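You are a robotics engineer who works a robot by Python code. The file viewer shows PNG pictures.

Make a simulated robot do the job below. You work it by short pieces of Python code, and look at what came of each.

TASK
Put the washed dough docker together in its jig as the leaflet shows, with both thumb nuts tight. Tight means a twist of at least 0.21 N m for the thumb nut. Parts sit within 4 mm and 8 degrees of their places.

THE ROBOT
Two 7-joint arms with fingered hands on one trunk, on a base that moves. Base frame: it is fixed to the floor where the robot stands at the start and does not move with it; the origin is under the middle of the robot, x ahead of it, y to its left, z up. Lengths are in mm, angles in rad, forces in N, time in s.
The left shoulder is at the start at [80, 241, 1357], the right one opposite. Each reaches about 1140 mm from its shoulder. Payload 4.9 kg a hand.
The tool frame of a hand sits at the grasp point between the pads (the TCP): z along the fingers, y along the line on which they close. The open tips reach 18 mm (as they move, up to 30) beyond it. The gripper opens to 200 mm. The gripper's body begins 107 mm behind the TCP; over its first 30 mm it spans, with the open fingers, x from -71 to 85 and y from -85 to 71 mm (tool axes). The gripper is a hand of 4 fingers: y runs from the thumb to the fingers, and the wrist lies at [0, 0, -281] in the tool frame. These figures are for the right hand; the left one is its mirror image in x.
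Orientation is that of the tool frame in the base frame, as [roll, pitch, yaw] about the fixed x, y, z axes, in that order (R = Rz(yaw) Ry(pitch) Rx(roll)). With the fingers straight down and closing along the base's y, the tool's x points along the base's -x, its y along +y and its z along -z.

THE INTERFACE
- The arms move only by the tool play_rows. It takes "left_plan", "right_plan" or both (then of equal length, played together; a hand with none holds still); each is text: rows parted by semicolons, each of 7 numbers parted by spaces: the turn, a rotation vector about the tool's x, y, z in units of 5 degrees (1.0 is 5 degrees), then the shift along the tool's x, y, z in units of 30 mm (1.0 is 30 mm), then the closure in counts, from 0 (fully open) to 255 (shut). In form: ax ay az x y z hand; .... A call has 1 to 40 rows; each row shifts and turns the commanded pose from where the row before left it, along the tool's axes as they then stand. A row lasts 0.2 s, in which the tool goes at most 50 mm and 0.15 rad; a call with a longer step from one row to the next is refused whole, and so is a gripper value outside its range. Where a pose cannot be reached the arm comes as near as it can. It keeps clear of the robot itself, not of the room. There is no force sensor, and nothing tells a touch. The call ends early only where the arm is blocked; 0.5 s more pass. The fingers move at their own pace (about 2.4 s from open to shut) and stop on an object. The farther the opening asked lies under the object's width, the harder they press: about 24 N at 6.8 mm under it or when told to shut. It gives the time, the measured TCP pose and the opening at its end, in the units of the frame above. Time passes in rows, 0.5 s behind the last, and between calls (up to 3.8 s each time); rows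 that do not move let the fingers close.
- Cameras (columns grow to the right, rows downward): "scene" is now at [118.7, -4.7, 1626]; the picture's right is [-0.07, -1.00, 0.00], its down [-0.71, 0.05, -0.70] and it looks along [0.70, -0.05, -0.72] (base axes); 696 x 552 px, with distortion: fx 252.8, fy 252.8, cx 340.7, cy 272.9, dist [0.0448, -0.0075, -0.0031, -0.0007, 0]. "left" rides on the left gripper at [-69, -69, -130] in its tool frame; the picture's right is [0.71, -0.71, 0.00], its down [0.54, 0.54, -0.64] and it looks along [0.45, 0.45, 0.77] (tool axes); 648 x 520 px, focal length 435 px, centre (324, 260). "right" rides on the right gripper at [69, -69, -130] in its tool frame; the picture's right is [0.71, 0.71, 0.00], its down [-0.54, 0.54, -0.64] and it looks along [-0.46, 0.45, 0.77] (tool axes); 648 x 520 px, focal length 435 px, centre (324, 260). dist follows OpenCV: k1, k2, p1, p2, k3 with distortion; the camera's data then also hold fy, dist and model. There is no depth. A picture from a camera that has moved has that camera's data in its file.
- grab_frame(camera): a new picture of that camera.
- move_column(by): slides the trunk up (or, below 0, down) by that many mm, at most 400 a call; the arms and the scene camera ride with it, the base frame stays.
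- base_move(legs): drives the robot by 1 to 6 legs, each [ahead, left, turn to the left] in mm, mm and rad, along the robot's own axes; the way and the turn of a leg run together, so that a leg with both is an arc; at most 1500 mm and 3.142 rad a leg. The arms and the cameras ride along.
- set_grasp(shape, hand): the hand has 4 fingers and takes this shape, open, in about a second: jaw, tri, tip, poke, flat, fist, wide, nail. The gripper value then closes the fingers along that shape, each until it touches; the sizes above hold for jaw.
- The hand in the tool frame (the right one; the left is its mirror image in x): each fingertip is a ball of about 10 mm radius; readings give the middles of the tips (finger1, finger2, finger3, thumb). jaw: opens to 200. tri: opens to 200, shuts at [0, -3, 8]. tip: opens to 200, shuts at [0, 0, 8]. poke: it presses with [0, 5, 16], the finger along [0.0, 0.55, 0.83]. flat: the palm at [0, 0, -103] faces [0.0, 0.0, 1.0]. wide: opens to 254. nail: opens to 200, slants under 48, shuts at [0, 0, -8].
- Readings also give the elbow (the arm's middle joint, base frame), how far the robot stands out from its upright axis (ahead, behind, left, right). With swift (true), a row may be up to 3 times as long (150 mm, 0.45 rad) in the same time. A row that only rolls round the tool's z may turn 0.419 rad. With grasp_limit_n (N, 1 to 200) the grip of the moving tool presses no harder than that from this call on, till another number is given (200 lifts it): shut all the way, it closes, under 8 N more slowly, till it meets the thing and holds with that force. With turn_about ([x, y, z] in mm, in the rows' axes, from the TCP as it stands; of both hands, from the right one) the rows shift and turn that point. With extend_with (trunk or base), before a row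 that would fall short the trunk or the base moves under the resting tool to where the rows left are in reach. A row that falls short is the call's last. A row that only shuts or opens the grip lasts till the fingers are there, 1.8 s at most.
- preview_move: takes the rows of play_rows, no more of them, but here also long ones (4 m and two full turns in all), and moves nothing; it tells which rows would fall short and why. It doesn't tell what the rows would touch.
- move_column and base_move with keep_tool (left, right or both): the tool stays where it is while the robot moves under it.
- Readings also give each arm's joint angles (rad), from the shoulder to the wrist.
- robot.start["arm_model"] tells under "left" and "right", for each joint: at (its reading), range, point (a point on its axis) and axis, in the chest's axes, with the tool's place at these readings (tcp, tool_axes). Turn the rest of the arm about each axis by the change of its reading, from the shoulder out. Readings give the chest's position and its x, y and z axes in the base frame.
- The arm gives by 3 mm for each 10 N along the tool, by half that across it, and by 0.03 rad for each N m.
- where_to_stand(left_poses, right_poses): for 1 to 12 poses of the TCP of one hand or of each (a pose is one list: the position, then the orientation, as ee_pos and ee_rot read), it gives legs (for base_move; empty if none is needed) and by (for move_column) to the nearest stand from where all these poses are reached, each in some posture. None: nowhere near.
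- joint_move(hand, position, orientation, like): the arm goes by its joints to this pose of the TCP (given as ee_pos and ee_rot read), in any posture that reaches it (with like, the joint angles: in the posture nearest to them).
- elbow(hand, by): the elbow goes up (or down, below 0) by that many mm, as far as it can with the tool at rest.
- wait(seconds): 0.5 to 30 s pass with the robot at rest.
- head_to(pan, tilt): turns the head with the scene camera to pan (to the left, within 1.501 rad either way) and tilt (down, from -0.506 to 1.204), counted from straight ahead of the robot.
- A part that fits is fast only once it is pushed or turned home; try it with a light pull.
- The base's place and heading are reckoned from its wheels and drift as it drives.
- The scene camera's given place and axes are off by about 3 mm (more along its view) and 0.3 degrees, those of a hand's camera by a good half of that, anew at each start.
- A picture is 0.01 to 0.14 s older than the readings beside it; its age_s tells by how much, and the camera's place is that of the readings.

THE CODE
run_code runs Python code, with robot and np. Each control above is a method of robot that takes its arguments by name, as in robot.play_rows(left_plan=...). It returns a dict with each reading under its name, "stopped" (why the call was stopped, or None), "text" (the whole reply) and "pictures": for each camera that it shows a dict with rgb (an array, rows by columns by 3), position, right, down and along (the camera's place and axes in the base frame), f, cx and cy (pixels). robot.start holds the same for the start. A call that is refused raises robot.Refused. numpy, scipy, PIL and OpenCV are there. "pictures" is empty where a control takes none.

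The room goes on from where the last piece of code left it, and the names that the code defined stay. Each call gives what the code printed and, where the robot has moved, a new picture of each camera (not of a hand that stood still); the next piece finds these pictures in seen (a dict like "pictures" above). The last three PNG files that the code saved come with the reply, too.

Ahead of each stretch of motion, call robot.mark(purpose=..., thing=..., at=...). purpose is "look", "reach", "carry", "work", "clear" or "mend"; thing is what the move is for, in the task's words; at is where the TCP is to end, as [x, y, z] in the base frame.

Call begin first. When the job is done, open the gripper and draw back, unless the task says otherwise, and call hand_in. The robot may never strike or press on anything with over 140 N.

Request:
begin()

```text
The code runs in /workdir/runs/start0.
time: 0.0
left_ee_pos: [739.1, 254.2, 1140.6]
left_ee_rot: [-3.14, -0.001, 3.141]
left_finger_gap: 199.9
left_shape: jaw
left_fingertips: [[-110.5, 0.3, 7.8], [-0.5, 109.6, 7.6], [109.8, 0.4, 7.6], [0.6, -109.9, 7.4]]
left_joint angles: [0.698, 1.302, -1.117, 1.609, 1.288, -2.016, 2.354]
left_elbow: [441.3, 494.6, 1256.1]
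right_ee_pos: [339.4, -508.0, 1166.5]
right_ee_rot: [3.141, -0.002, -3.141]
right_finger_gap: 199.9
right_shape: jaw
right_fingertips: [[109.1, 0.7, 8.4], [0.3, 108.9, 8.4], [-109.3, -0.3, 7.6], [0.2, -110.4, 7.4]]
right_joint angles: [-0.26, 1.445, 1.234, 2.428, -1.742, -1.887, 2.539]
right_elbow: [517.1, -164.8, 1315.2]
trunk travel left (down, up): [-375.0, 465.0]
robot x, y, heading: [0.3, -4.7, 0.001]
stands out: [860.0, 300.0, 587.0, 629.0]
chest position: [6.1, 0.1, 1357.5]
chest axes: [[1.0, 0.0, -0.0049], [0.0, 1.0, -0.0004], [0.0049, 0.0004, 1.0]]
head pan, tilt: [-0.066, 0.794]
at 0 s; pictures: scene, right, left
```

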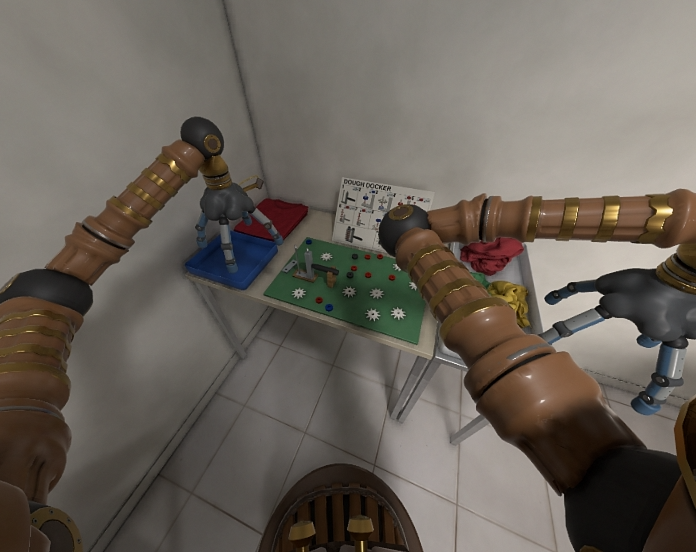

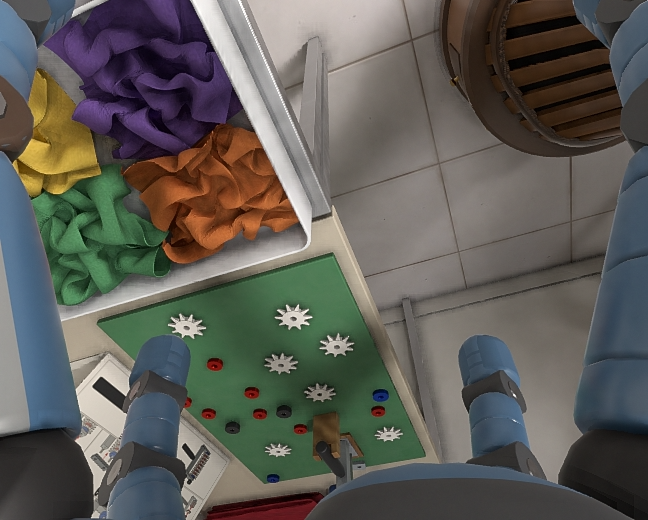

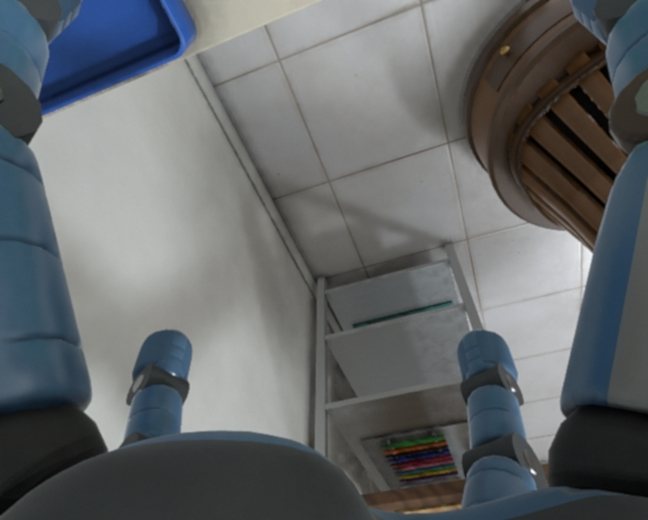

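```python
import numpy as np, cv2
from PIL import Image
S=robot.start
print(S.keys())
for k,v in S['pictures'].items():
    print(k,{a:(b if a!='rgb' else b.shape) for a,b in v.items()})
print(S['arm_model'])
def crop(p,box,s,name):
    im=Image.fromarray(p['rgb']).crop(box)
    im=im.resize((int(im.width*s),int(im.height*s)),Image.LANCZOS); im.save(name)
crop(S['pictures']['scene'],(250,165,460,355),5,'a.png')
crop(S['pictures']['right'],(60,240,460,520),3,'b.png')
print(S.get('text'))
```

```text
dict_keys(['stopped', 'text', 'time', 'left_ee_pos', 'left_ee_rot', 'left_finger_gap', 'left_shape', 'left_fingertips', 'left_joint angles', 'left_elbow', 'right_ee_pos', 'right_ee_rot', 'right_finger_gap', 'right_shape', 'right_fingertips', 'right_joint angles', 'right_elbow', 'trunk travel left (down, up)', 'robot x, y, heading', 'stands out', 'chest position', 'chest axes', 'head pan, tilt', 'pictures', 'arm_model'])
scene {'position': array([ 118.7,   -4.7, 1626. ]), 'right': array([-6.680e-02, -9.978e-01,  7.000e-04]), 'down': array([-0.715 ,  0.0473, -0.6975]), 'along': array([ 0.696 , -0.0471, -0.7165]), 'f': 252.8, 'cx': 340.7, 'cy': 272.9, 'fy': 252.8, 'dist': array([ 0.0448, -0.0075, -0.0031, -0.0007,  0.    ]), 'model': 'radial', 'age_s': 0.099, 'rgb': (552, 696, 3)}
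right {'position': array([ 269.9, -577. , 1297.1]), 'right': array([-0.7068,  0.7074,  0.001 ]), 'down': array([0.543 , 0.5417, 0.6416]), 'along': array([ 0.4533,  0.454 , -0.767 ]), 'f': 435.0, 'cx': 324.0, 'cy': 260.0, 'age_s': 0.115, 'rgb': (520, 648, 3)}
left {'position': array([ 807.1,  185.4, 1267.9]), 'right': array([-0.7068, -0.7075,  0.0036]), 'down': array([-0.5392,  0.5419,  0.6448]), 'along': array([-0.4581,  0.4538, -0.7644]), 'f': 435.0, 'cx': 324.0, 'cy': 260.0, 'age_s': 0.114, 'rgb': (520, 648, 3)}
{'left': {'at': [0.69866, 1.30271, -1.11719, 1.60919, 1.2884, -2.01533, 2.35393], 'range': [[-1.8675, 1.8675], [-1.15192, 2.16421], [-2.56563, 2.56563], [0.03491, 2.56563], [-2.86234, 2.86234], [-2.00713, 2.00713], [-3.00197, 3.00197]], 'point': [[72.8, 240.3, 110.9], [73.4, 240.4, 0.6], [172.6, 323.6, -34.4], [431.7, 492.4, -98.5], [547.3, 432.9, -51.1], [725.9, 254.0, 71.0], [726.5, 254.1, 1.0]], 'axis': [[-0.0049, -0.0004, 1.0], [0.6432, -0.7657, 0.0028], [-0.7396, -0.6203, 0.261], [0.1037, -0.4883, -0.8665], [-0.6361, 0.6372, -0.4352], [-0.7054, -0.7088, -0.0067], [-0.0088, -0.0006, 1.0]], 'slides': [False, False, False, False, False, False, False], 'tcp': [728.4, 254.2, -209.7], 'tool_axes': [[-1.0, -0.0001, -0.0088], [-0.0001, 1.0, 0.0006], [0.0088, 0.0006, -1.0]]}, 'right': {'at': [-0.26005, 1.44566, 1.23395, 2.42688, -1.74254, -1.8874, 2.53998], 'range': [[-1.8675, 1.8675], [-1.15192, 2.16421], [-2.56563, 2.56563], [0.03491, 2.56563], [-2.86234, 2.86234], [-2.00713, 2.00713], [-3.00197, 3.00197]], 'point': [[72.8, -241.5, 110.7], [73.4, -241.5, 0.4], [202.1, -207.3, -15.7], [514.0, -164.7, -39.6], [477.5, -289.5, 7.8], [325.7, -509.5, 93.8], [326.3, -509.4, 23.8]], 'axis': [[0.0049, 0.0004, -1.0], [0.2571, -0.9664, 0.0009], [0.9594, 0.2551, -0.12], [-0.0243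, -0.3493, -0.9367], [-0.5405, -0.7836, 0.3062], [-0.8244, 0.5659, -0.0071], [0.0089, 0.0004, -1.0]], 'slides': [False, False, False, False, False, False, False], 'tcp': [328.2, -509.4, -186.9], 'tool_axes': [[-1.0, 0.0, -0.0089], [-0.0001, 1.0, 0.0004], [0.0089, 0.0004, -1.0]]}}
time: 0.0
left_ee_pos: [739.1, 254.2, 1140.6]
left_ee_rot: [-3.14, -0.001, 3.141]
left_finger_gap: 199.9
left_shape: jaw
left_fingertips: [[-110.5, 0.3, 7.8], [-0.5, 109.6, 7.6], [109.8, 0.4, 7.6], [0.6, -109.9, 7.4]]
left_joint angles: [0.698, 1.302, -1.117, 1.609, 1.288, -2.016, 2.354]
left_elbow: [441.3, 494.6, 1256.1]
right_ee_pos: [339.4, -508.0, 1166.5]
right_ee_rot: [3.141, -0.002, -3.141]
right_finger_gap: 199.9
right_shape: jaw
right_fingertips: [[109.1, 0.7, 8.4], [0.3, 108.9, 8.4], [-109.3, -0.3, 7.6], [0.2, -110.4, 7.4]]
right_joint angles: [-0.26, 1.445, 1.234, 2.428, -1.742, -1.887, 2.539]
right_elbow: [517.1, -164.8, 1315.2]
trunk travel left (down, up): [-375.0, 465.0]
robot x, y, heading: [0.3, -4.7, 0.001]
stands out: [860.0, 300.0, 587.0, 629.0]
chest position: [6.1, 0.1, 1357.5]
chest axes: [[1.0, 0.0, -0.0049], [0.0, 1.0, -0.0004], [0.0049, 0.0004, 1.0]]
head pan, tilt: [-0.066, 0.794]
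at 0 s; pictures: a.png, b.png
```

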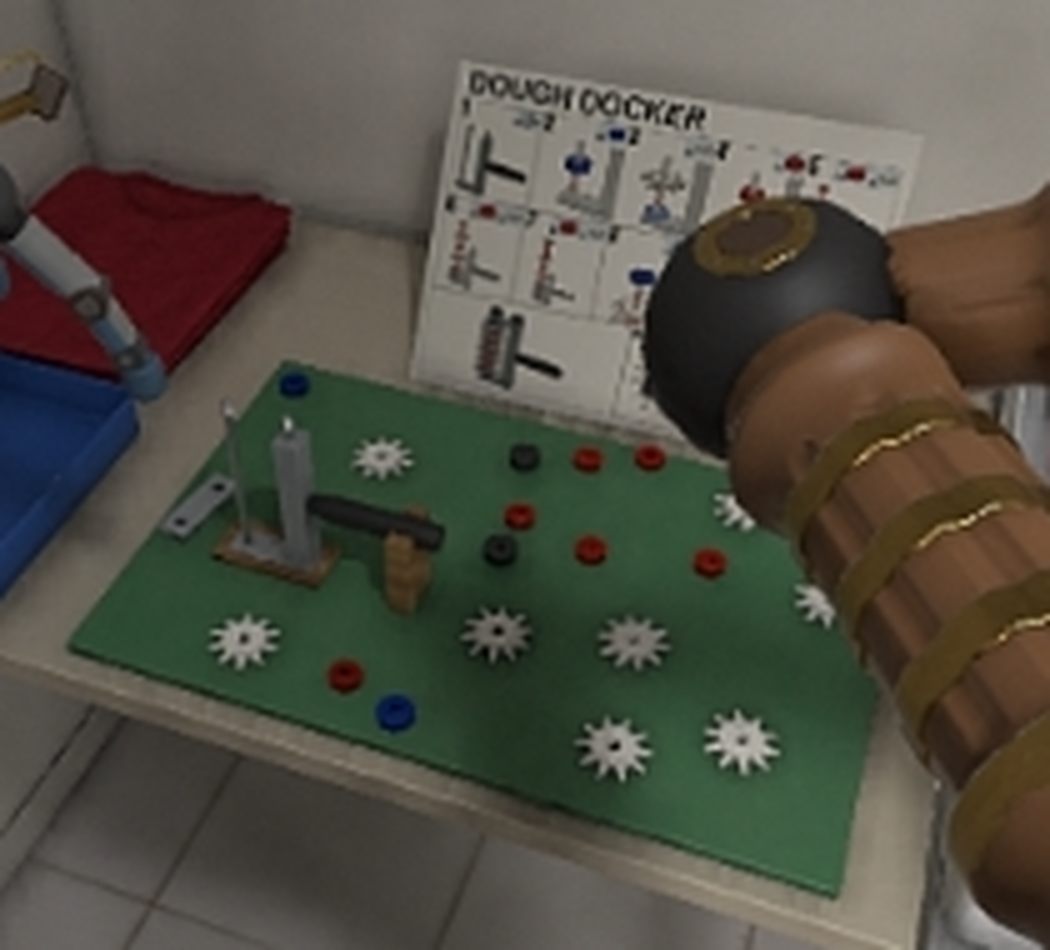

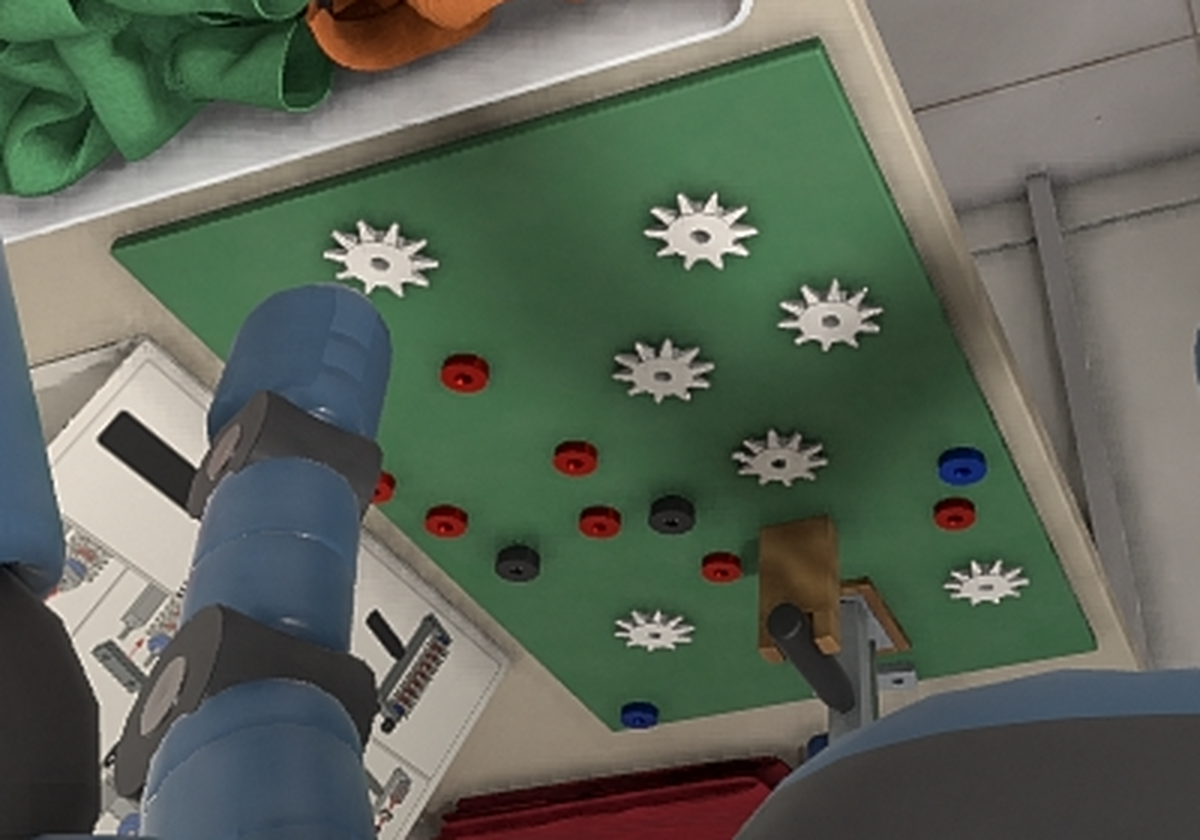

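```python
from scipy.spatial.transform import Rotation as Rot
def ray(p,uv):
    u,v=uv
    if 'dist' in p and p.get('dist') is not None:
        K=np.array([[p['f'],0,p['cx']],[0,p.get('fy',p['f']),p['cy']],[0,0,1.]])
        xy=cv2.undistortPoints(np.array([[[u,v]]],float),K,np.array(p['dist'],float))[0,0]
    else: xy=[(u-p['cx'])/p['f'],(v-p['cy'])/p['f']]
    d=xy[0]*np.array(p['right'])+xy[1]*np.array(p['down'])+np.array(p['along'])
    return np.array(p['position'],float),d/np.linalg.norm(d)
def proj(p,X):
    X=np.atleast_2d(np.array(X,float))-p['position']
    c=np.stack([X@p['right'],X@p['down'],X@p['along']],1)
    if 'dist' in p and p.get('dist') is not None:
        K=np.array([[p['f'],0,p['cx']],[0,p.get('fy',p['f']),p['cy']],[0,0,1.]])
        r=cv2.projectPoints(c,np.zeros(3),np.zeros(3),K,np.array(p['dist'],float))[0][:,0]
    else: r=np.stack([c[:,0]/c[:,2]*p['f']+p['cx'],c[:,1]/c[:,2]*p['f']+p['cy']],1)
    return r[0] if len(r)==1 else r
def onz(p,uv,z):
    o,d=ray(p,uv); return o+d*(z-o[2])/d[2]
def tri(obs):
    A=np.zeros((3,3));b=np.zeros(3)
    R=[ray(p,uv) for p,uv in obs]
    for o,d in R:
        M=np.eye(3)-np.outer(d,d);A+=M;b+=M@o
    X=np.linalg.solve(A,b)
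    return X,[round(float(np.linalg.norm((np.eye(3)-np.outer(d,d))@(X-o))),1) for o,d in R]
np.set_printoptions(precision=2,suppress=True,linewidth=160)
s0=S['pictures']['scene'];r0=S['pictures']['right']
A=lambda x,y:(250+x/5-.5,165+y/5-.5)
B=lambda x,y:(60+x/3-.5,240+y/3-.5)
pairs={'w1':((741,741),(701,236)),'w2':((614,747),(830,321)),'w3':((633,641),(662,376)),'w4':((497,632),(779,463)),'w5':((244,639),(987,586)),'w6':((382,457),(654,634)),
'b1':((396,711),(962,468)),'b2':((294,383),(639,716)),'r1':((345,674),(955,516)),'r2':((710,561),(465,376)),'r3':((591,549),(576,460)),'r4':((520,515),(600,523)),'k1':((500,548),(672,517)),'k2':((524,456),(518,565)),'r5':((588,458),(446,523)),
'matFR':((838,893),(820,40)),'matFL':((68,648),(1096,648)),'matBL':((283,360),(612,730)),'leafBL':((411,378),(512,660))}
for k,(a,b) in pairs.items():
    print(k,*tri([(s0,A(*a)),(r0,B(*b))]))
```

```text
w1 [ 659.05 -256.16  838.67] [1.2, 1.2]
w2 [ 659.36 -160.04  839.22] [1.3, 1.3]
w3 [ 762.62 -191.66  837.58] [0.7, 0.7]
w4 [777.96 -82.64 838.24] [1.4, 1.4]
w5 [781.46 121.53 840.37] [2.1, 2.1]
w6 [995.92   5.09 838.89] [1.3, 1.3]
b1 [702.66   1.96 838.54] [2.4, 2.4]
b2 [1112.07   89.25  836.22] [2.3, 2.3]
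r1 [741.48  40.85 838.46] [2.3, 2.3]
r2 [ 844.98 -271.41  837.27] [2.0, 2.0]
r3 [ 866.68 -172.1   836.73] [1.8, 1.8]
r4 [ 912.67 -115.07  836.46] [1.9, 1.9]
k1 [866.6  -92.83 842.71] [2.4, 2.4]
k2 [ 984.83 -125.92  841.62] [1.8, 1.8]
r5 [ 984.69 -185.98  835.71] [1.7, 1.7]
matFR [ 534.72 -297.79  826.24] [3.9, 3.9]
matFL [791.35 263.87 830.53] [0.8, 0.8]
matBL [1161.63  102.11  827.77] [1.8, 1.8]
leafBL [1127.3   -26.83  824.94] [2.1, 2.1]
at 0 s; pictures: none, as the robot has not moved
```

```python
crop(s0,(150,150,560,460),2.5,'a.png')
th=np.arctan2(263.87+297.79,791.35-534.72)-np.pi/2
print(th,np.degrees(th))
EX=np.array([np.cos(th),np.sin(th),0]);EY=np.array([-np.sin(th),np.cos(th),0]);EZ=np.array([0,0,1.])
T=lambda X:np.array([X@EX,X@EY,X[2]])
for n,uv,z in [('tabFL',(183,272),825),('tabFR',(433,355),825),('tabBL',(266,198),825),('wallL floor',(213,372),0),('wallL floor2',(110,520),0),('legFL',(243,357),0),('legFR',(393,418),0),('leg2',(453,441),0),('axle base',A(247,541),845),('postbase',A(300,560),845),('cradle',A(403,605),830),('plate',A(200,507),834),('base front',(340,463),300)]:
    X=onz(s0,uv,z);print(n,X,T(X))
l0=S['pictures']['left']
for n,uv,z in [('wall',(200,90),0),('wall',(310,285),0),('shelf',(322,283),0),('shelf',(448,248),0)]:
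    X=onz(l0,uv,z);print(n,X,T(X))
X,e=tri([(s0,A(411,378)),(r0,B(512,660))]);print(T(X))
X=onz(r0,B(147,341),826);print('leafBR',X,T(X))
o,d=ray(s0,A(461,60))
for t in np.arange(1150,1400,30):print(T(o+d*t))
```

```text
-0.42858824602095313 -24.556297645915212
tabFL [945.87 627.74 825.  ] [599.43 964.06 825.  ]
tabFR [ 493.71 -339.48  825.  ] [ 590.14 -103.6   825.  ]
tabBL [1564.66  356.31  825.  ] [1275.06  974.34  825.  ]
wallL floor [863.58 765.51   0.  ] [ 467.33 1055.16    0.  ]
wallL floor2 [ 218.48 1020.87    0.  ] [-225.54 1019.33    0.  ]
legFL [951.91 596.75   0.  ] [617.81 938.38   0.  ]
legFR [ 521.68 -332.75    0.  ] [612.78 -85.85   0.  ]
leg2 [ 395.42 -630.46    0.  ] [ 621.67 -409.11    0.  ]
axle base [890.33 123.55 845.  ] [758.46 482.38 845.  ]
postbase [864.75  77.66 845.  ] [754.26 430.01 845.  ]
cradle [821.3   -7.78 830.  ] [750.25 334.25 830.  ]
plate [946.69 169.26 834.  ] [790.73 547.38 834.  ]
base front [297.93 -15.17 300.  ] [277.28 110.02 300.  ]
wall [749.9  738.34   0.  ] [375.23 983.21   0.  ]
wall [  -5.69 1070.3     0.  ] [-449.98  971.13    0.  ]
shelf [ -32.05 1028.62    0.  ] [-456.63  922.27    0.  ]
shelf [-239.32  570.35    0.  ] [-454.7   419.31    0.  ]
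[1036.49  444.09  824.94]
leafBR [ 957.58 -412.83  826.  ] [1042.54   22.47  826.  ]
[1085.73  409.34 1138.57]
[1111.19  418.84 1125.86]
[1136.64  428.34 1113.14]
[1162.1   437.85 1100.43]
[1187.56  447.35 1087.71]
[1213.01  456.85 1075.  ]
[1238.47  466.35 1062.28]
[1263.92  475.86 1049.56]
[1289.38  485.36 1036.85]
at 0 s; pictures: a.png
```

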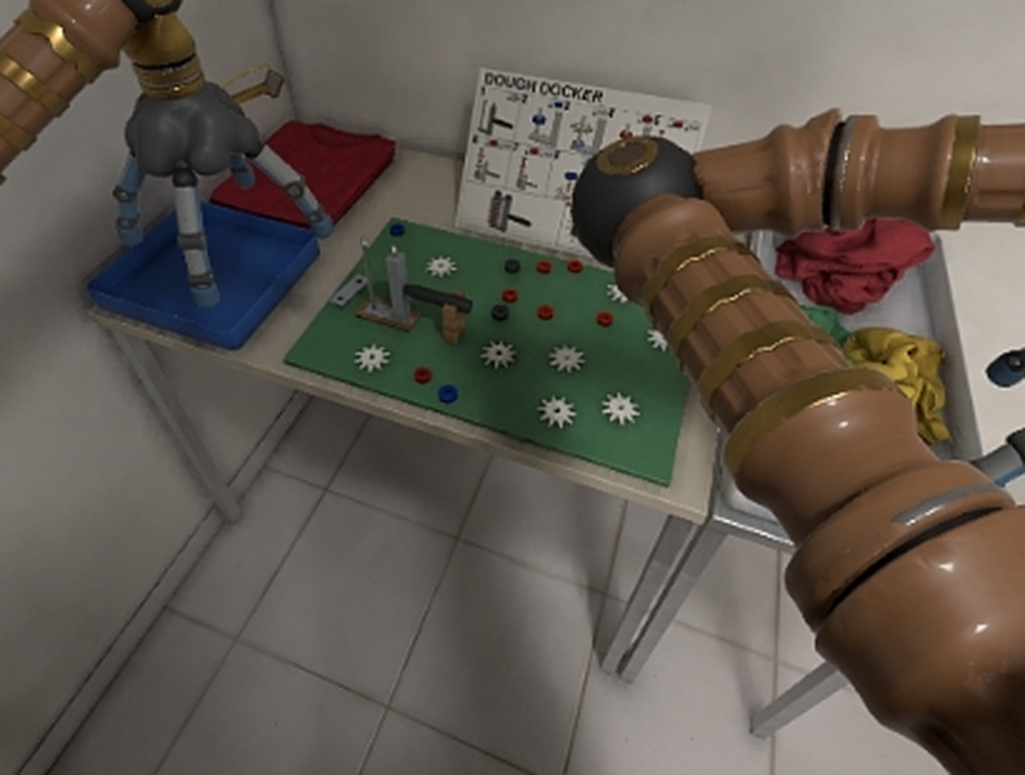

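```python
from scipy.optimize import least_squares
AM=S['arm_model']
def fk(h,q):
    m=AM[h];R=np.eye(3);t=np.zeros(3);pts=[]
    for i in range(7):
        p=np.array(m['point'][i]);a=np.array(m['axis'][i]);a=a/np.linalg.norm(a)
        pts.append(R@p+t)
        Ri=Rot.from_rotvec(a*(q[i]-m['at'][i])).as_matrix()
        t=t+R@(p-Ri@p);R=R@Ri
    return R@np.array(m['tcp'])+t, R@np.array(m['tool_axes']).T, np.array(pts)
def Rdown(yaw):  # yaw 0 = default (tool x=-X)
    return Rot.from_euler('z',yaw).as_matrix()@np.diag([-1.,1,-1])
def ik(h,p,R,q0,w=0.02):
    rg=np.array(AM[h]['range'])
    q0=np.clip(q0,rg[:,0]+1e-3,rg[:,1]-1e-3)
    def f(q):
        P,Q,_=fk(h,q)
        return np.r_[(P-p)/100,Rot.from_matrix(Q@R.T).as_rotvec()*3,w*(q-q0)]
    r=least_squares(f,q0,bounds=(rg[:,0],rg[:,1]))
    return r.x,np.linalg.norm(r.fun[:6])
# stand in table frame
st=np.array([260,340,1357.5])
q=np.array(AM['right']['at'])
p0=np.array(AM['right']['tcp'])
def walk(h,q,p0,y0,p1,y1,n=10):
    for s in np.linspace(0,1,n+1)[1:]:
        q,e=ik(h,p0+(p1-p0)*s,Rdown(y0+(y1-y0)*s),q)
    return q,e
for yaw in (0,-.78,.78):
  for n,X in [('view',(850,233,1100)),('b1',(638,294,835)),('axle',(758,482,990)),('b2',(975,542,835)),('w1',(706,41,835)),('w8',(950,30,835))]:
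    qq,e=walk('right',q,p0,0,np.array(X)-st,yaw)
    print(yaw,n,qq,round(e,3),fk('right',qq)[2][3]+st)
```

```text
0 view [-1.01  2.16  2.13  2.38 -1.15 -0.83  3.  ] 1.503 [ 564.59  404.96 1590.93]
0 b1 [-1.11  1.85  2.57  2.42 -0.73 -0.83  3.  ] 0.721 [ 549.01  481.62 1449.61]
0 axle [-1.37  2.16  2.57  2.2  -0.44 -0.26  3.  ] 1.463 [ 432.42  476.15 1579.85]
0 b2 [-1.16  1.72  2.57  1.54 -0.34 -0.11  3.  ] 1.894 [ 534.15  498.68 1393.04]
0 w1 [-0.63  1.74  2.39  2.25 -1.13 -0.84  3.  ] 0.0 [ 709.97  338.59 1404.81]
0 w8 [-0.33  1.85  2.57  1.83 -1.28 -0.54  3.  ] 0.76 [ 755.3   220.19 1451.83]
-0.78 view [-1.11  2.11  1.96  2.    1.17  1.04  1.67] 0.0 [ 542.04  431.05 1575.96]
-0.78 b1 [-0.73  1.86  2.57  2.57 -0.69 -1.11  3.  ] 2.108 [ 673.33  375.69 1454.15]
-0.78 axle [-1.42  1.99  2.2   1.87  1.26  0.89  2.16] 0.0 [ 427.56  506.42 1520.46]
-0.78 b2 [-0.89  1.57  2.42  0.86  0.93  0.97  2.58] 0.0 [ 637.84  427.33 1328.63]
-0.78 w1 [-0.37  1.86  2.57  2.41 -0.71 -0.83  3.  ] 0.845 [ 750.2   234.65 1454.7 ]
-0.78 w8 [-0.46  1.85  2.57  2.   -0.5  -0.45  3.  ] 1.557 [ 736.71  272.2  1451.75]
0.78 view [-1.19  1.6   1.54  2.05 -1.57 -1.6   3.  ] 0.273 [ 539.1   497.47 1371.98]
0.78 b1 [-1.47  1.63  2.31  2.28 -1.09 -1.    3.  ] 0.0 [ 407.95  541.38 1356.62]
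0.78 axle [-1.23  2.16  2.51  2.11 -1.35 -0.51  3.  ] 0.882 [ 485.86  457.1  1581.15]
0.78 b2 [-0.96  1.77  2.57  1.52 -1.31 -0.51  3.  ] 1.312 [ 605.59  451.46 1412.73]
0.78 w1 [-1.06  1.13  2.01  2.25 -0.97 -1.54  2.64] 0.0 [ 560.12  427.62 1153.08]
0.78 w8 [-0.7   1.19  1.72  1.57 -1.19 -1.43  3.  ] 0.0 [ 676.07  333.31 1187.35]
at 0 s; pictures: none, as the robot has not moved
```

```python
for q0 in ([0.5,1.3,-1.4,1.6,1.3,-1.6,2.3],[0.5,1.3,-1.4,1.6,-1.8,1.6,-0.8]):
  q0=np.array(q0);print('seed',q0)
  for yaw in (-1.57,-.78,0,.78):
    for n,X in [('b1',(638,294,835)),('axle',(758,482,990)),('b2',(975,542,835)),('w1',(706,41,835)),('w8',(950,30,835))]:
        qs=q0.copy();qs[6]-=yaw
        qq,e=ik('right',np.array(X)-st,Rdown(yaw),qs)
        print(yaw,n,qq,round(e,3),fk('right',qq)[2][3]+st)
print(robot.where_to_stand(right_poses=[list(EX*x+EY*y+EZ*z)+[np.pi,0,np.pi+th] for x,y,z in [(638,294,835),(758,482,1000),(975,542,835),(706,41,835),(950,30,835)]]))
```

```text
seed [ 0.5  1.3 -1.4  1.6  1.3 -1.6  2.3]
-1.57 b1 [ 0.52  1.38 -2.15  2.28  1.04 -1.28  1.9 ] 0.0 [ 729.15  -86.35 1253.95]
-1.57 axle [ 0.17  1.36 -1.6   1.87  1.37 -1.6   1.7 ] 0.0 [ 771.81   67.42 1266.06]
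-1.57 b2 [-0.17  1.23 -1.56  0.86  1.31 -1.36  1.06] 0.001 [ 742.48  212.06 1211.7 ]
-1.57 w1 [ 1.06  1.61 -2.28  2.25  1.12 -1.01  1.3 ] 0.0 [ 579.55 -276.93 1350.19]
-1.57 w8 [ 0.89  1.31 -1.85  1.57  1.3  -1.31  0.75] 0.0 [ 633.97 -211.19 1234.02]
-0.78 b1 [ 0.43  1.51 -2.22  2.28  1.07 -1.14  1.19] 0.0 [ 751.77  -56.22 1306.63]
-0.78 axle [ 0.16  1.4  -1.63  1.87  1.39 -1.57  0.92] 0.0 [ 774.45   67.64 1279.61]
-0.78 b2 [-0.17  1.24 -1.59  0.86  1.33 -1.35  0.27] 0.001 [ 743.75  212.29 1215.47]
-0.78 w1 [ 0.91  1.76 -2.42  2.25  1.13 -0.81  0.63] 0.001 [ 627.17 -236.42 1413.81]
-0.78 w8 [ 0.88  1.35 -1.89  1.57  1.34 -1.27 -0.03] 0.001 [ 639.2  -211.1  1247.32]
0 b1 [ 0.42  1.52 -2.23  2.28  1.07 -1.12  0.42] 0.0 [ 753.71  -52.59 1311.96]
0 axle [ 0.16  1.4  -1.63  1.87  1.39 -1.56  0.14] 0.0 [ 774.66   67.68 1280.79]
0 b2 [-0.17  1.24 -1.59  0.86  1.34 -1.35 -0.51] 0.001 [ 743.87  212.27 1215.81]
0 w1 [ 0.89  1.78 -2.44  2.25  1.13 -0.78 -0.13] 0.001 [ 633.89 -228.84 1422.36]
0 w8 [ 0.88  1.35 -1.89  1.57  1.34 -1.27 -0.81] 0.001 [ 639.63 -211.09 1248.5 ]
0.78 b1 [ 0.42  1.52 -2.23  2.28  1.07 -1.12 -0.36] 0.0 [ 753.71  -52.59 1311.99]
0.78 axle [ 0.16  1.4  -1.63  1.87  1.39 -1.56 -0.64] 0.0 [ 774.65   67.64 1280.77]
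0.78 b2 [-0.17  1.24 -1.59  0.86  1.34 -1.35 -1.29] 0.001 [ 743.89  212.17 1215.8 ]
0.78 w1 [ 0.89  1.78 -2.44  2.25  1.13 -0.78 -0.91] 0.001 [ 633.92 -228.78 1422.46]
0.78 w8 [ 0.88  1.35 -1.89  1.58  1.34 -1.27 -1.59] 0.001 [ 639.62 -211.14 1248.58]
seed [ 0.5  1.3 -1.4  1.6 -1.8  1.6 -0.8]
-1.57 b1 [ 0.41  1.53 -2.23  2.28 -2.07  1.11 -1.14] 0.0 [ 754.91  -50.29 1315.57]
-1.57 axle [ 0.16  1.41 -1.64  1.87 -1.74  1.56 -1.43] 0.0 [ 775.16   67.65 1283.74]
-1.57 b2 [-0.17  1.25 -1.6   0.86 -1.8   1.34 -2.08] 0.001 [ 744.43  212.31 1217.48]
-1.57 w1 [ 0.88  1.79 -2.45  2.25 -2.01  0.76 -1.69] 0.001 [ 637.18 -224.92 1426.6 ]
-1.57 w8 [ 0.88  1.36 -1.9   1.57 -1.79  1.26 -2.38] 0.001 [ 640.7  -210.99 1251.23]
-0.78 b1 [ 0.41  1.53 -2.23  2.28 -2.07  1.11 -1.93] 0.0 [ 754.93  -50.23 1315.54]
-0.78 axle [ 0.16  1.41 -1.64  1.87 -1.74  1.56 -2.22] 0.0 [ 775.17   67.7  1283.75]
-0.78 b2 [-0.17  1.25 -1.6   0.86 -1.8   1.34 -2.87] 0.001 [ 744.41  212.34 1217.45]
-0.78 w1 [ 0.87  1.79 -2.45  2.25 -2.01  0.76 -2.48] 0.001 [ 637.24 -224.85 1426.63]
-0.78 w8 [ 0.72  1.66 -2.25  1.64 -1.57  0.89 -3.  ] 0.195 [ 690.1  -173.8  1372.58]
0 b1 [ 0.41  1.53 -2.23  2.28 -2.07  1.11 -2.71] 0.0 [ 754.94  -50.19 1315.55]
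0 axle [ 0.16  1.41 -1.64  1.87 -1.74  1.56 -3.  ] 0.0 [ 775.17   67.71 1283.74]
0 b2 [-0.18  1.65 -2.33  1.34 -1.57  0.8  -3.  ] 0.909 [ 768.3   210.   1364.87]
0 w1 [ 0.75  1.87 -2.57  2.29 -2.16  0.67 -3.  ] 0.168 [ 668.82 -182.74 1457.87]
0 w8 [ 0.58  1.85 -2.57  1.89 -2.08  0.54 -3.  ] 0.964 [ 713.16 -122.07 1451.31]
0.78 b1 [ 0.03  1.86 -2.57  2.32 -2.21  0.69 -3.  ] 0.186 [ 771.89  106.67 1454.19]
0.78 axle [-0.26  2.16 -2.56  2.12 -1.89  0.46 -3.  ] 0.95 [ 702.97  221.72 1581.2 ]
0.78 b2 [-0.19  1.77 -2.57  1.61 -2.19  0.43 -3.  ] 1.593 [ 766.43  203.45 1413.52]
0.78 w1 [ 0.57  1.88 -2.57  2.49 -2.49  0.93 -3.  ] 1.384 [ 712.98 -116.94 1463.28]
0.78 w8 [ 0.74  1.87 -2.57  1.96 -2.86  0.27 -3.  ] 1.788 [ 672.24 -178.42 1458.4 ]
{'stopped': None, 'text': 'legs: [[375.0, 225.0, 0.0]]\nby: 0.0', 'legs': [[375.0, 225.0, 0.0]], 'by': 0.0, 'pictures': {}}
at 0 s; pictures: scene
```

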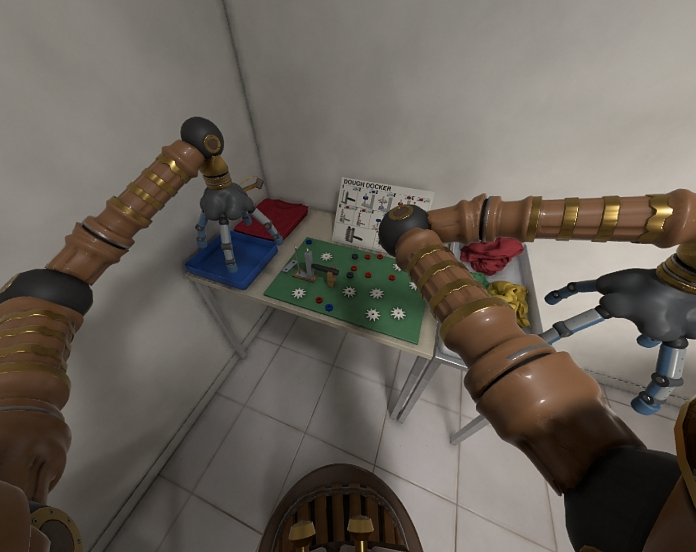

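```python
Rz=lambda a:Rot.from_euler('z',a).as_matrix()
phi=np.radians(32);st=np.array([230,184,1357.5])
def tab2ch(X,R): return Rz(-phi)@(np.array(X,float)-st),Rz(-phi)@R
q0=np.array([0.7,1.4,-1.6,1.9,1.3,-1.5,1.0])
for n,X in [('b1',(638,294,835)),('axle',(758,482,1040)),('axle',(758,482,900)),('b2',(975,542,835)),('w1',(706,41,835)),('w1up',(706,41,1000)),('w8',(950,30,835))]:
    p,R=tab2ch(X,Rdown(-np.pi/4));qq,e=ik('right',p,R,q0)
    print(n,qq,round(e,3),Rz(phi)@fk('right',qq)[2][3]+st)
Rview=Rot.from_euler('y',np.radians(-24)).as_matrix()@Rdown(-np.pi/4)
print(Rview)
pv,Rv=tab2ch((939,233,1115),Rview)
qv,e=ik('right',pv,Rv,q0);print(pv,qv,e)
qa=np.array(S['right_joint angles'])
for s in np.linspace(0,1,11):
    P,Q,pts=fk('right',qa+(qv-qa)*s);print(round(s,1),P+[6,0,1357],Q[:,2],pts[3]+[6,0,1357])
```

```text
b1 [ 0.87  1.19 -2.08  2.3   0.96 -1.48  1.33] 0.0 [ 820.33  -73.68 1175.99]
axle [ 0.51  1.44 -1.56  1.88  1.46 -1.62  1.14] 0.0 [ 861.43   80.69 1303.01]
axle [ 0.51  1.27 -1.72  1.8   1.25 -1.5   1.09] 0.0 [ 844.23   78.48 1223.12]
b2 [ 0.29  1.25 -1.62  0.96  1.33 -1.35  0.48] 0.0 [ 817.46  171.43 1215.45]
w1 [ 1.52  1.51 -2.33  2.44  0.91 -1.16  0.86] 0.0 [ 698.87 -329.53 1301.96]
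w1up [ 1.67  1.49 -1.82  2.57  1.37 -1.52  0.69] 0.21 [ 654.33 -362.24 1311.44]
w8 [ 1.43  1.39 -1.99  1.86  1.27 -1.24  0.29] 0.0 [ 731.91 -290.75 1262.64]
[[-0.65  0.65  0.41]
 [ 0.71  0.71  0.  ]
 [-0.29  0.29 -0.91]]
[ 627.23 -334.16 -242.5 ] [ 1.11  1.61 -1.56  2.22  1.19 -1.59  0.88] 8.830882996019222e-05
0.0 [ 333.81 -509.42 1169.9 ] [ 0.01 -0.   -1.  ] [ 519.98 -164.73 1317.1 ]
0.1 [ 373.13 -623.98 1298.65] [ 0.26 -0.44 -0.86] [ 527.34 -220.21 1334.61]
0.2 [ 387.05 -680.63 1475.99] [ 0.4  -0.77 -0.51] [ 527.2  -273.76 1350.27]
0.3 [ 394.93 -655.99 1659.86] [ 0.48 -0.88 -0.06] [ 520.54 -324.97 1363.42]
0.4 [ 422.66 -556.04 1802.32] [ 0.55 -0.76  0.33] [ 508.15 -373.84 1373.59]
0.5 [ 486.52 -415.32 1864.03] [ 0.68 -0.51  0.53] [ 490.47 -420.63 1380.54]
0.6 [ 581.16 -283.32 1826.22] [ 0.85 -0.23  0.48] [ 467.52 -465.63 1384.28]
0.7 [ 678.36 -203.84 1696.15] [ 0.98 -0.07  0.19] [ 438.99 -508.94 1385.09]
0.8 [ 738.07 -196.95 1504.54] [ 0.97 -0.05 -0.22] [ 404.29 -550.31 1383.46]
0.9 [ 726.61 -251.91 1295.81] [ 0.76 -0.13 -0.64] [ 362.81 -589.01 1380.07]
1.0 [ 633.24 -334.15 1114.5 ] [ 0.34 -0.22 -0.91] [ 314.13 -623.81 1375.75]
at 0 s; pictures: none, as the robot has not moved
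```

```python
def rpy(R): return Rot.from_matrix(R).as_euler('xyz')
def Rof(r): return Rot.from_euler('xyz',r).as_matrix()
def show(r,keys=('stopped','time','right_ee_pos','right_ee_rot','right_finger_gap','right_fingertips','right_joint angles','right_elbow','chest position','robot x, y, heading')):
    for k in keys: print(k,':',r.get(k))
tp=pv+np.array([6,0,1357.5])
robot.mark(purpose='look',thing='leaflet',at=[float(x) for x in tp])
try:
    r=robot.joint_move(hand='right',position=[float(x) for x in tp],orientation=[float(x) for x in rpy(Rv)],like=[float(x) for x in qv])
    show(r)
except robot.Refused as e: print('refused',e)
```

```text
refused it found no way there; nothing moved
at 0 s; pictures: scene
```

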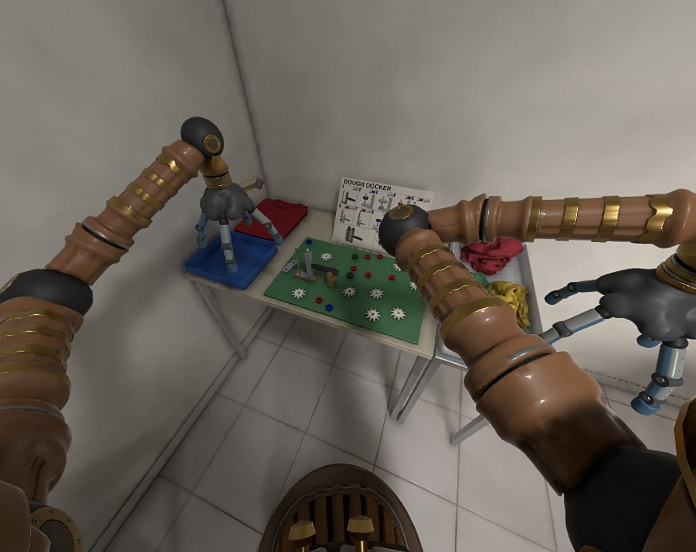

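```python
def fmt(rows): return '; '.join(' '.join('%.5f'%x for x in r[:6])+' %d'%round(r[6]) for r in rows)
def steprow(p0,R0,p1,R1,g):
    return list(Rot.from_matrix(R0.T@R1).as_rotvec()/np.radians(5))+list(R0.T@(p1-p0)/30)+[g]
pc=np.array(S['right_ee_pos']);Rc=Rof(S['right_ee_rot'])
print(robot.preview_move(right_plan=fmt([steprow(pc,Rc,tp,Rv,0)]))['text'])
from scipy.optimize import minimize
rg=np.array(AM['right']['range'])
def leg(qa,qb,n=9):
    P=np.array([fk('right',qa+(qb-qa)*s)[0] for s in np.linspace(0,1,n)])
    a,b=P[0],P[-1];t=np.clip((P-a)@(b-a)/((b-a)@(b-a)+1e-6),0,1)
    dev=np.linalg.norm(P-(a+t[:,None]*(b-a)),axis=1).max()
    sink=min(a[2],b[2])-P[:,2].min()
    return dev,sink,np.linalg.norm(np.diff(P,axis=0),axis=1).sum(),P
def cost(q):
    c=0
    for a,b in((qa,q),(q,qv)):
        d,s,L,P=leg(a,b);c+=L+5*max(0,d-150)+10*max(0,s-25)+5*max(0,1080-1357-P[:,2].min())+40*np.abs(a-b).sum()
    return c
res=minimize(cost,np.array([0.3,0.6,0,2.0,0,-1.6,1.7]),method='Powell',bounds=[(a+.08,b-.08) for a,b in rg],options=dict(maxfev=1500))
qm=res.x;print(qm,res.fun)
for a,b in((qa,qm),(qm,qv)):
    print(leg(a,b)[:3])
    for s in np.linspace(0,1,6):
        P,Q,pts=fk('right',a+(b-a)*s);print(round(s,1),P+[6,0,1357],Q[:,2],pts[3]+[6,0,1357])
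```

```text
right hand would fall short: row 1 (row 1: joint 6, 7 at its end (1 is at the shoulder); short by 271.0 mm and 1.1 rad; another posture of the arm reaches the last pose; with extend_with the robot looks for a place from which the rows are in reach)
right fingertips at the last pose, as now bent (base frame): [[616.0, -234.0, 1078.0], [736.0, -309.0, 1141.0], [654.0, -440.0, 1141.0], [534.0, -365.0, 1077.0]]
[ 0.86  0.8  -0.05  2.49  0.   -1.93  0.88] 2320.1493274596633
(np.float64(150.00318337086838), np.float64(0.0), np.float64(558.460238294032))
0.0 [ 333.81 -509.42 1169.9 ] [ 0.01 -0.   -1.  ] [ 519.98 -164.73 1317.1 ]
0.2 [ 333.31 -642.61 1255.2 ] [ 0.15 -0.45 -0.88] [ 519.22 -260.15 1268.92]
0.4 [ 332.38 -721.26 1366.24] [ 0.22 -0.77 -0.6 ] [ 493.36 -348.26 1220.11]
0.6 [ 361.2  -742.33 1454.97] [ 0.31 -0.9  -0.31] [ 445.84 -422.01 1171.01]
0.8 [ 422.56 -725.13 1480.64] [ 0.48 -0.86 -0.16] [ 382.02 -475.51 1122.31]
1.0 [ 491.02 -686.19 1429.67] [ 0.66 -0.72 -0.21] [ 308.95 -504.63 1075.12]
(np.float64(258.4792745985226), np.float64(0.0), np.float64(782.1910721838537))
0.0 [ 491.02 -686.19 1429.67] [ 0.66 -0.72 -0.21] [ 308.95 -504.63 1075.12]
0.2 [ 608.72 -553.94 1491.09] [ 0.87 -0.48 -0.13] [ 329.29 -539.73 1133.31]
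0.4 [ 683.65 -413.64 1470.96] [ 0.95 -0.23 -0.23] [ 339.18 -569.11 1193.74]
0.6 [ 713.29 -314.72 1376.6 ] [ 0.88 -0.09 -0.47] [ 339.39 -592.88 1254.76]
0.8 [ 696.26 -287.91 1242.65] [ 0.67 -0.1  -0.74] [ 330.77 -611.17 1315.5 ]
1.0 [ 633.24 -334.15 1114.5 ] [ 0.34 -0.22 -0.91] [ 314.13 -623.81 1375.75]
at 0 s; pictures: scene
```

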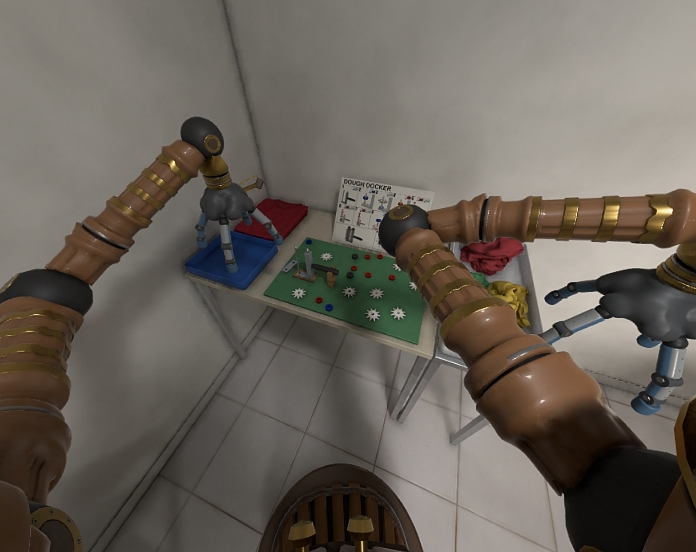

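```python
CH0=np.array(S['chest position'])
RT=Rz(th)
def fkv(h,Q):
    m=AM[h];n=len(Q);R=np.tile(np.eye(3),(n,1,1));t=np.zeros((n,3));el=None
    for i in range(7):
        p=np.array(m['point'][i]);a=np.array(m['axis'][i]);a=a/np.linalg.norm(a)
        if i==3: el=R@p+t
        K=np.array([[0,-a[2],a[1]],[a[2],0,-a[0]],[-a[1],a[0],0]]);d=(Q[:,i]-m['at'][i])[:,None,None]
        Ri=np.eye(3)+np.sin(d)*K+(1-np.cos(d))*(K@K)
        t=t+np.einsum('nij,nj->ni',R,p-Ri@p);R=R@Ri
    return R@np.array(m['tcp'])+t,R@np.array(m['tool_axes']).T,el
def leg(qa,qb,n=13):
    P=fkv('right',qa+(qb-qa)*np.linspace(0,1,n)[:,None])[0]
    a,b=P[0],P[-1];t=np.clip((P-a)@(b-a)/((b-a)@(b-a)+1e-6),0,1)
    return np.linalg.norm(P-(a+t[:,None]*(b-a)),axis=1).max(),min(a[2],b[2])-P[:,2].min(),np.linalg.norm(np.diff(P,axis=0),axis=1).sum(),P
tp2=RT@np.array([939,233,1115.]);Rv2=RT@Rview
for q3 in (-0.5,-0.9,-1.3,-1.6):
    qv2,e=ik('right',tp2-CH0,Rv2,np.array([0.3,1.3,q3,1.0,-q3*.8,-1.5,1.0]))
    print(qv2,e,leg(qa,qv2)[:3])
from scipy.optimize import differential_evolution
for name,tgt in (('near',qv),('far',qv2)):
    def cost(q):
        c=0
        for a,b in((qa,q),(q,tgt)):
            d,s,L,P=leg(a,b,9);c+=L+8*max(0,d-160)+10*max(0,s-25)+5*max(0,1080-1357-P[:,2].min())+40*np.abs(a-b).sum()
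        return c
    res=differential_evolution(cost,[(-.6,1),(0,1.8),(-1.2,1.3),(.3,2.5),(-1.8,1.5),(-1.95,-.5),(.5,2.6)],maxiter=60,popsize=10,seed=1,polish=False)
    print(name,res.x,res.fun,leg(qa,res.x)[:3],leg(res.x,tgt)[:3],fk('right',res.x)[0]+CH0)
```

```text
[ 0.26  1.23 -0.88  1.1   0.55 -1.73  0.13] 0.00012707191203649334 (np.float64(498.01490220844187), np.float64(0.0), np.float64(1411.410202564808))
[ 0.34  1.35 -1.15  1.1   0.81 -1.63  0.25] 0.00011902500142423687 (np.float64(566.3455332991855), np.float64(0.0), np.float64(1581.3605346245427))
[ 0.38  1.49 -1.4   1.1   1.04 -1.51  0.34] 0.00011469543444942938 (np.float64(633.6906675340207), np.float64(0.0), np.float64(1763.088435750613))
[ 0.39  1.59 -1.58  1.1   1.21 -1.41  0.39] 0.00010969340528911438 (np.float64(682.9817048386866), np.float64(0.0), np.float64(1905.8630019976092))
near [ 0.9   1.13  0.05  1.26  1.41 -1.95  1.79] 1820.581581724909 (np.float64(158.06920185132512), np.float64(0.0), np.float64(763.4008189942831)) (np.float64(159.69480760959408), np.float64(0.0), np.float64(560.7721157933255)) [ 704.35 -639.64 1384.58]
far [-0.11  0.52 -0.    1.51 -1.77 -1.94  1.06] 1600.06858018083 (np.float64(159.88369522953533), np.float64(0.0), np.float64(491.0883398194098)) (np.float64(90.2500289760326), np.float64(0.0), np.float64(612.4500226112643)) [ 637.68 -437.61 1143.57]
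at 0 s; pictures: none, as the robot has not moved
```

```python
qv2,e=ik('right',tp2-CH0,Rv2,np.array([0.3,1.3,-0.9,1.0,.72,-1.5,1.0]));tgt=qv2
def cost(q):
    c=0
    for a,b in((qa,q),(q,tgt)):
        d,s,L,P=leg(a,b,9);c+=L+8*max(0,d-140)+10*max(0,s-25)+5*max(0,1110-1357-P[:,2].min())+40*np.abs(a-b).sum()
    return c
res=differential_evolution(cost,[(-.6,1),(0,1.8),(-1.2,1.3),(.3,2.5),(-1.8,1.5),(-1.92,-.5),(.0,2.6)],maxiter=150,popsize=10,seed=2,polish=False)
qm=res.x;print(qm,qv2,leg(qa,qm)[:3],leg(qm,tgt)[:3])
tips=np.array([[110,0,8],[0,110,8],[-110,0,8],[0,-110,8],[69,-69,-130.]])
for a,b in((qa,qm),(qm,qv2)):
    for s in np.linspace(0,1,8):
        P,Q,pts=fk('right',a+(b-a)*s);F=(P+CH0+tips@Q.T)@RT
        print(round(s,2),T(P+CH0).round(),'maxx',F[:,0].max().round(),'minz',F[:,2].min().round(),'elb',T(pts[3]+CH0).round(),'wr',T(pts[5]+CH0).round())
```

```text
[ 0.33  1.01  1.13  0.89  0.81 -1.92  0.76] [ 0.34  1.35 -1.15  1.1   0.81 -1.63  0.25] (np.float64(139.0375561480191), np.float64(0.8581438705598146), np.float64(631.520997946748)) (np.float64(130.36305293714372), np.float64(0.0), np.float64(508.40505986984067))
0.0 [ 515. -324. 1170.] maxx 615.0 minz 1161.0 elb [ 541.   66. 1318.] wr [ 513. -325. 1451.]
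0.14 [ 662. -366. 1178.] maxx 749.0 minz 1145.0 elb [ 559.   33. 1290.] wr [ 595. -348. 1450.]
0.29 [ 796. -365. 1179.] maxx 898.0 minz 1124.0 elb [ 571.   -3. 1263.] wr [ 674. -368. 1432.]
0.43 [ 903. -329. 1168.] maxx 989.0 minz 1097.0 elb [ 579.  -39. 1236.] wr [ 748. -384. 1395.]
0.57 [ 974. -273. 1149.] maxx 1058.0 minz 1065.0 elb [ 582.  -77. 1210.] wr [ 811. -398. 1340.]
0.71 [1008. -214. 1131.] maxx 1105.0 minz 1039.0 elb [ 580. -114. 1184.] wr [ 859. -410. 1268.]
0.86 [1010. -171. 1122.] maxx 1101.0 minz 1031.0 elb [ 574. -150. 1159.] wr [ 890. -418. 1181.]
1.0 [ 994. -158. 1122.] maxx 1074.0 minz 1045.0 elb [ 562. -185. 1135.] wr [ 901. -420. 1086.]
0.0 [ 994. -158. 1122.] maxx 1074.0 minz 1045.0 elb [ 562. -185. 1135.] wr [ 901. -420. 1086.]
0.14 [1012.  -90. 1177.] maxx 1104.0 minz 1082.0 elb [ 577. -176. 1164.] wr [ 946. -361. 1210.]
0.29 [1016.  -15. 1217.] maxx 1119.0 minz 1115.0 elb [ 589. -165. 1191.] wr [ 969. -273. 1318.]
0.43 [1009.   60. 1238.] maxx 1118.0 minz 1144.0 elb [ 597. -151. 1216.] wr [ 968. -165. 1401.]
0.57 [ 994.  129. 1237.] maxx 1103.0 minz 1163.0 elb [ 602. -138. 1237.] wr [ 947.  -49. 1450.]
0.71 [ 974.  185. 1215.] maxx 1076.0 minz 1170.0 elb [ 605. -125. 1254.] wr [ 911.   65. 1460.]
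0.86 [ 954.  222. 1172.] maxx 1044.0 minz 1124.0 elb [ 607. -115. 1268.] wr [ 868.  162. 1433.]
1.0 [ 939.  233. 1115.] maxx 1013.0 minz 1076.0 elb [ 608. -108. 1279.] wr [ 825.  233. 1371.]
at 0 s; pictures: none, as the robot has not moved
```

```python
def legF(a,b,n=9):
    P,R,el=fkv('right',a+(b-a)*np.linspace(0,1,n)[:,None])
    F=(P[:,None,:]+CH0+np.einsum('nij,kj->nki',R,tips))@RT
    return F,(el+CH0)@RT
def cost(q):
    c=0
    for a,b in((qa,q),(q,tgt)):
        d,s,L,P=leg(a,b,9);F,el=legF(a,b)
        c+=L+8*max(0,d-155)+10*max(0,s-25)+5*max(0,1050-F[...,2].min())+5*max(0,F[...,0].max()-1030)+40*np.abs(a-b).sum()
    return c
res=differential_evolution(cost,[(-.6,1),(0,1.8),(-.8,.6),(.3,2.5),(-1.8,1.5),(-1.92,-.5),(.0,2.6)],maxiter=150,popsize=10,seed=2,polish=False)
qm=res.x;print(qm,qv2,leg(qa,qm)[:3],leg(qm,tgt)[:3])
for a,b in((qa,qm),(qm,qv2)):
    for s in np.linspace(0,1,8):
        P,Q,pts=fk('right',a+(b-a)*s);F=(P+CH0+tips@Q.T)@RT
        print(round(s,2),T(P+CH0).round(),'maxx',F[:,0].max().round(),'minz',F[:,2].min().round(),'elb',T(pts[3]+CH0).round(),'wr',T(pts[5]+CH0).round())
```

```text
[-0.25  0.51  0.07  1.59 -1.76 -1.91  0.42] [ 0.34  1.35 -1.15  1.1   0.81 -1.63  0.25] (np.float64(151.2713351290699), np.float64(0.0), np.float64(495.5280059651483)) (np.float64(45.10908586043795), np.float64(0.0), np.float64(452.7614663777683))
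0.0 [ 515. -324. 1170.] maxx 615.0 minz 1161.0 elb [ 541.   66. 1318.] wr [ 513. -325. 1451.]
0.14 [ 558. -350. 1209.] maxx 642.0 minz 1181.0 elb [ 534.   63. 1265.] wr [ 566. -288. 1483.]
0.29 [ 604. -350. 1245.] maxx 711.0 minz 1190.0 elb [ 521.   57. 1212.] wr [ 619. -228. 1497.]
0.43 [ 651. -326. 1270.] maxx 757.0 minz 1198.0 elb [ 502.   47. 1161.] wr [ 667. -149. 1488.]
0.57 [ 694. -280. 1276.] maxx 796.0 minz 1208.0 elb [ 477.   34. 1113.] wr [ 703.  -59. 1448.]
0.71 [ 729. -220. 1258.] maxx 833.0 minz 1161.0 elb [ 448.   17. 1067.] wr [ 722.   34. 1378.]
0.86 [ 749. -152. 1214.] maxx 858.0 minz 1106.0 elb [ 412.   -4. 1025.] wr [ 716.  119. 1279.]
1.0 [ 749.  -85. 1147.] maxx 838.0 minz 1057.0 elb [372. -28. 988.] wr [ 683.  188. 1159.]
0.0 [ 749.  -85. 1147.] maxx 838.0 minz 1057.0 elb [372. -28. 988.] wr [ 683.  188. 1159.]
0.14 [ 831.   -9. 1143.] maxx 903.0 minz 1056.0 elb [ 416.  -15. 1022.] wr [ 694.  227. 1211.]
0.29 [ 892.   77. 1148.] maxx 968.0 minz 1065.0 elb [ 459.  -12. 1059.] wr [ 705.  256. 1258.]
0.43 [ 929.  157. 1154.] maxx 1006.0 minz 1076.0 elb [ 498.  -17. 1099.] wr [ 717.  275. 1297.]
0.57 [ 946.  219. 1154.] maxx 1022.0 minz 1083.0 elb [ 534.  -30. 1142.] wr [ 733.  284. 1326.]
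0.71 [ 949.  253. 1144.] maxx 1023.0 minz 1082.0 elb [ 565.  -51. 1187.] wr [ 756.  281. 1347.]
0.86 [ 945.  257. 1129.] maxx 1018.0 minz 1078.0 elb [ 590.  -77. 1233.] wr [ 787.  265. 1360.]
1.0 [ 939.  233. 1115.] maxx 1013.0 minz 1076.0 elb [ 608. -108. 1279.] wr [ 825.  233. 1371.]
at 0 s; pictures: none, as the robot has not moved
```

```python
L=lambda v:[float(x) for x in v]
Pm,Rm,_=fk('right',qm)
robot.mark(purpose='look',thing='leaflet',at=L(tp2))
try:
    r=robot.joint_move(hand='right',position=L(Pm+CH0+[5,0,-3]),orientation=L(rpy(Rm)),like=L(qm));show(r)
    if r['stopped'] is None and np.abs(np.array(r['right_joint angles'])-qm).max()<0.4:
        r=robot.joint_move(hand='right',position=L(tp2),orientation=L(rpy(Rv2)),like=L(qv2));show(r)
except robot.Refused as e: print('refused',e)
```

```text
stopped : None
time : 3.6
right_ee_pos : [651.7, -387.1, 1144.7]
right_ee_rot : [1.627, 0.611, -0.163]
right_finger_gap : 199.9
right_fingertips : [[109.5, -0.8, 8.6], [0.3, 108.9, 8.4], [-109.3, -0.3, 7.6], [0.2, -110.4, 7.4]]
right_joint angles : [-0.998, 1.241, 1.667, 1.588, -2.794, -1.141, 1.035]
right_elbow : [342.7, 90.6, 1209.4]
chest position : [7.3, 3.5, 1356.7]
robot x, y, heading : [0.3, -4.7, 0.001]
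at 4 s; pictures: scene, right
```

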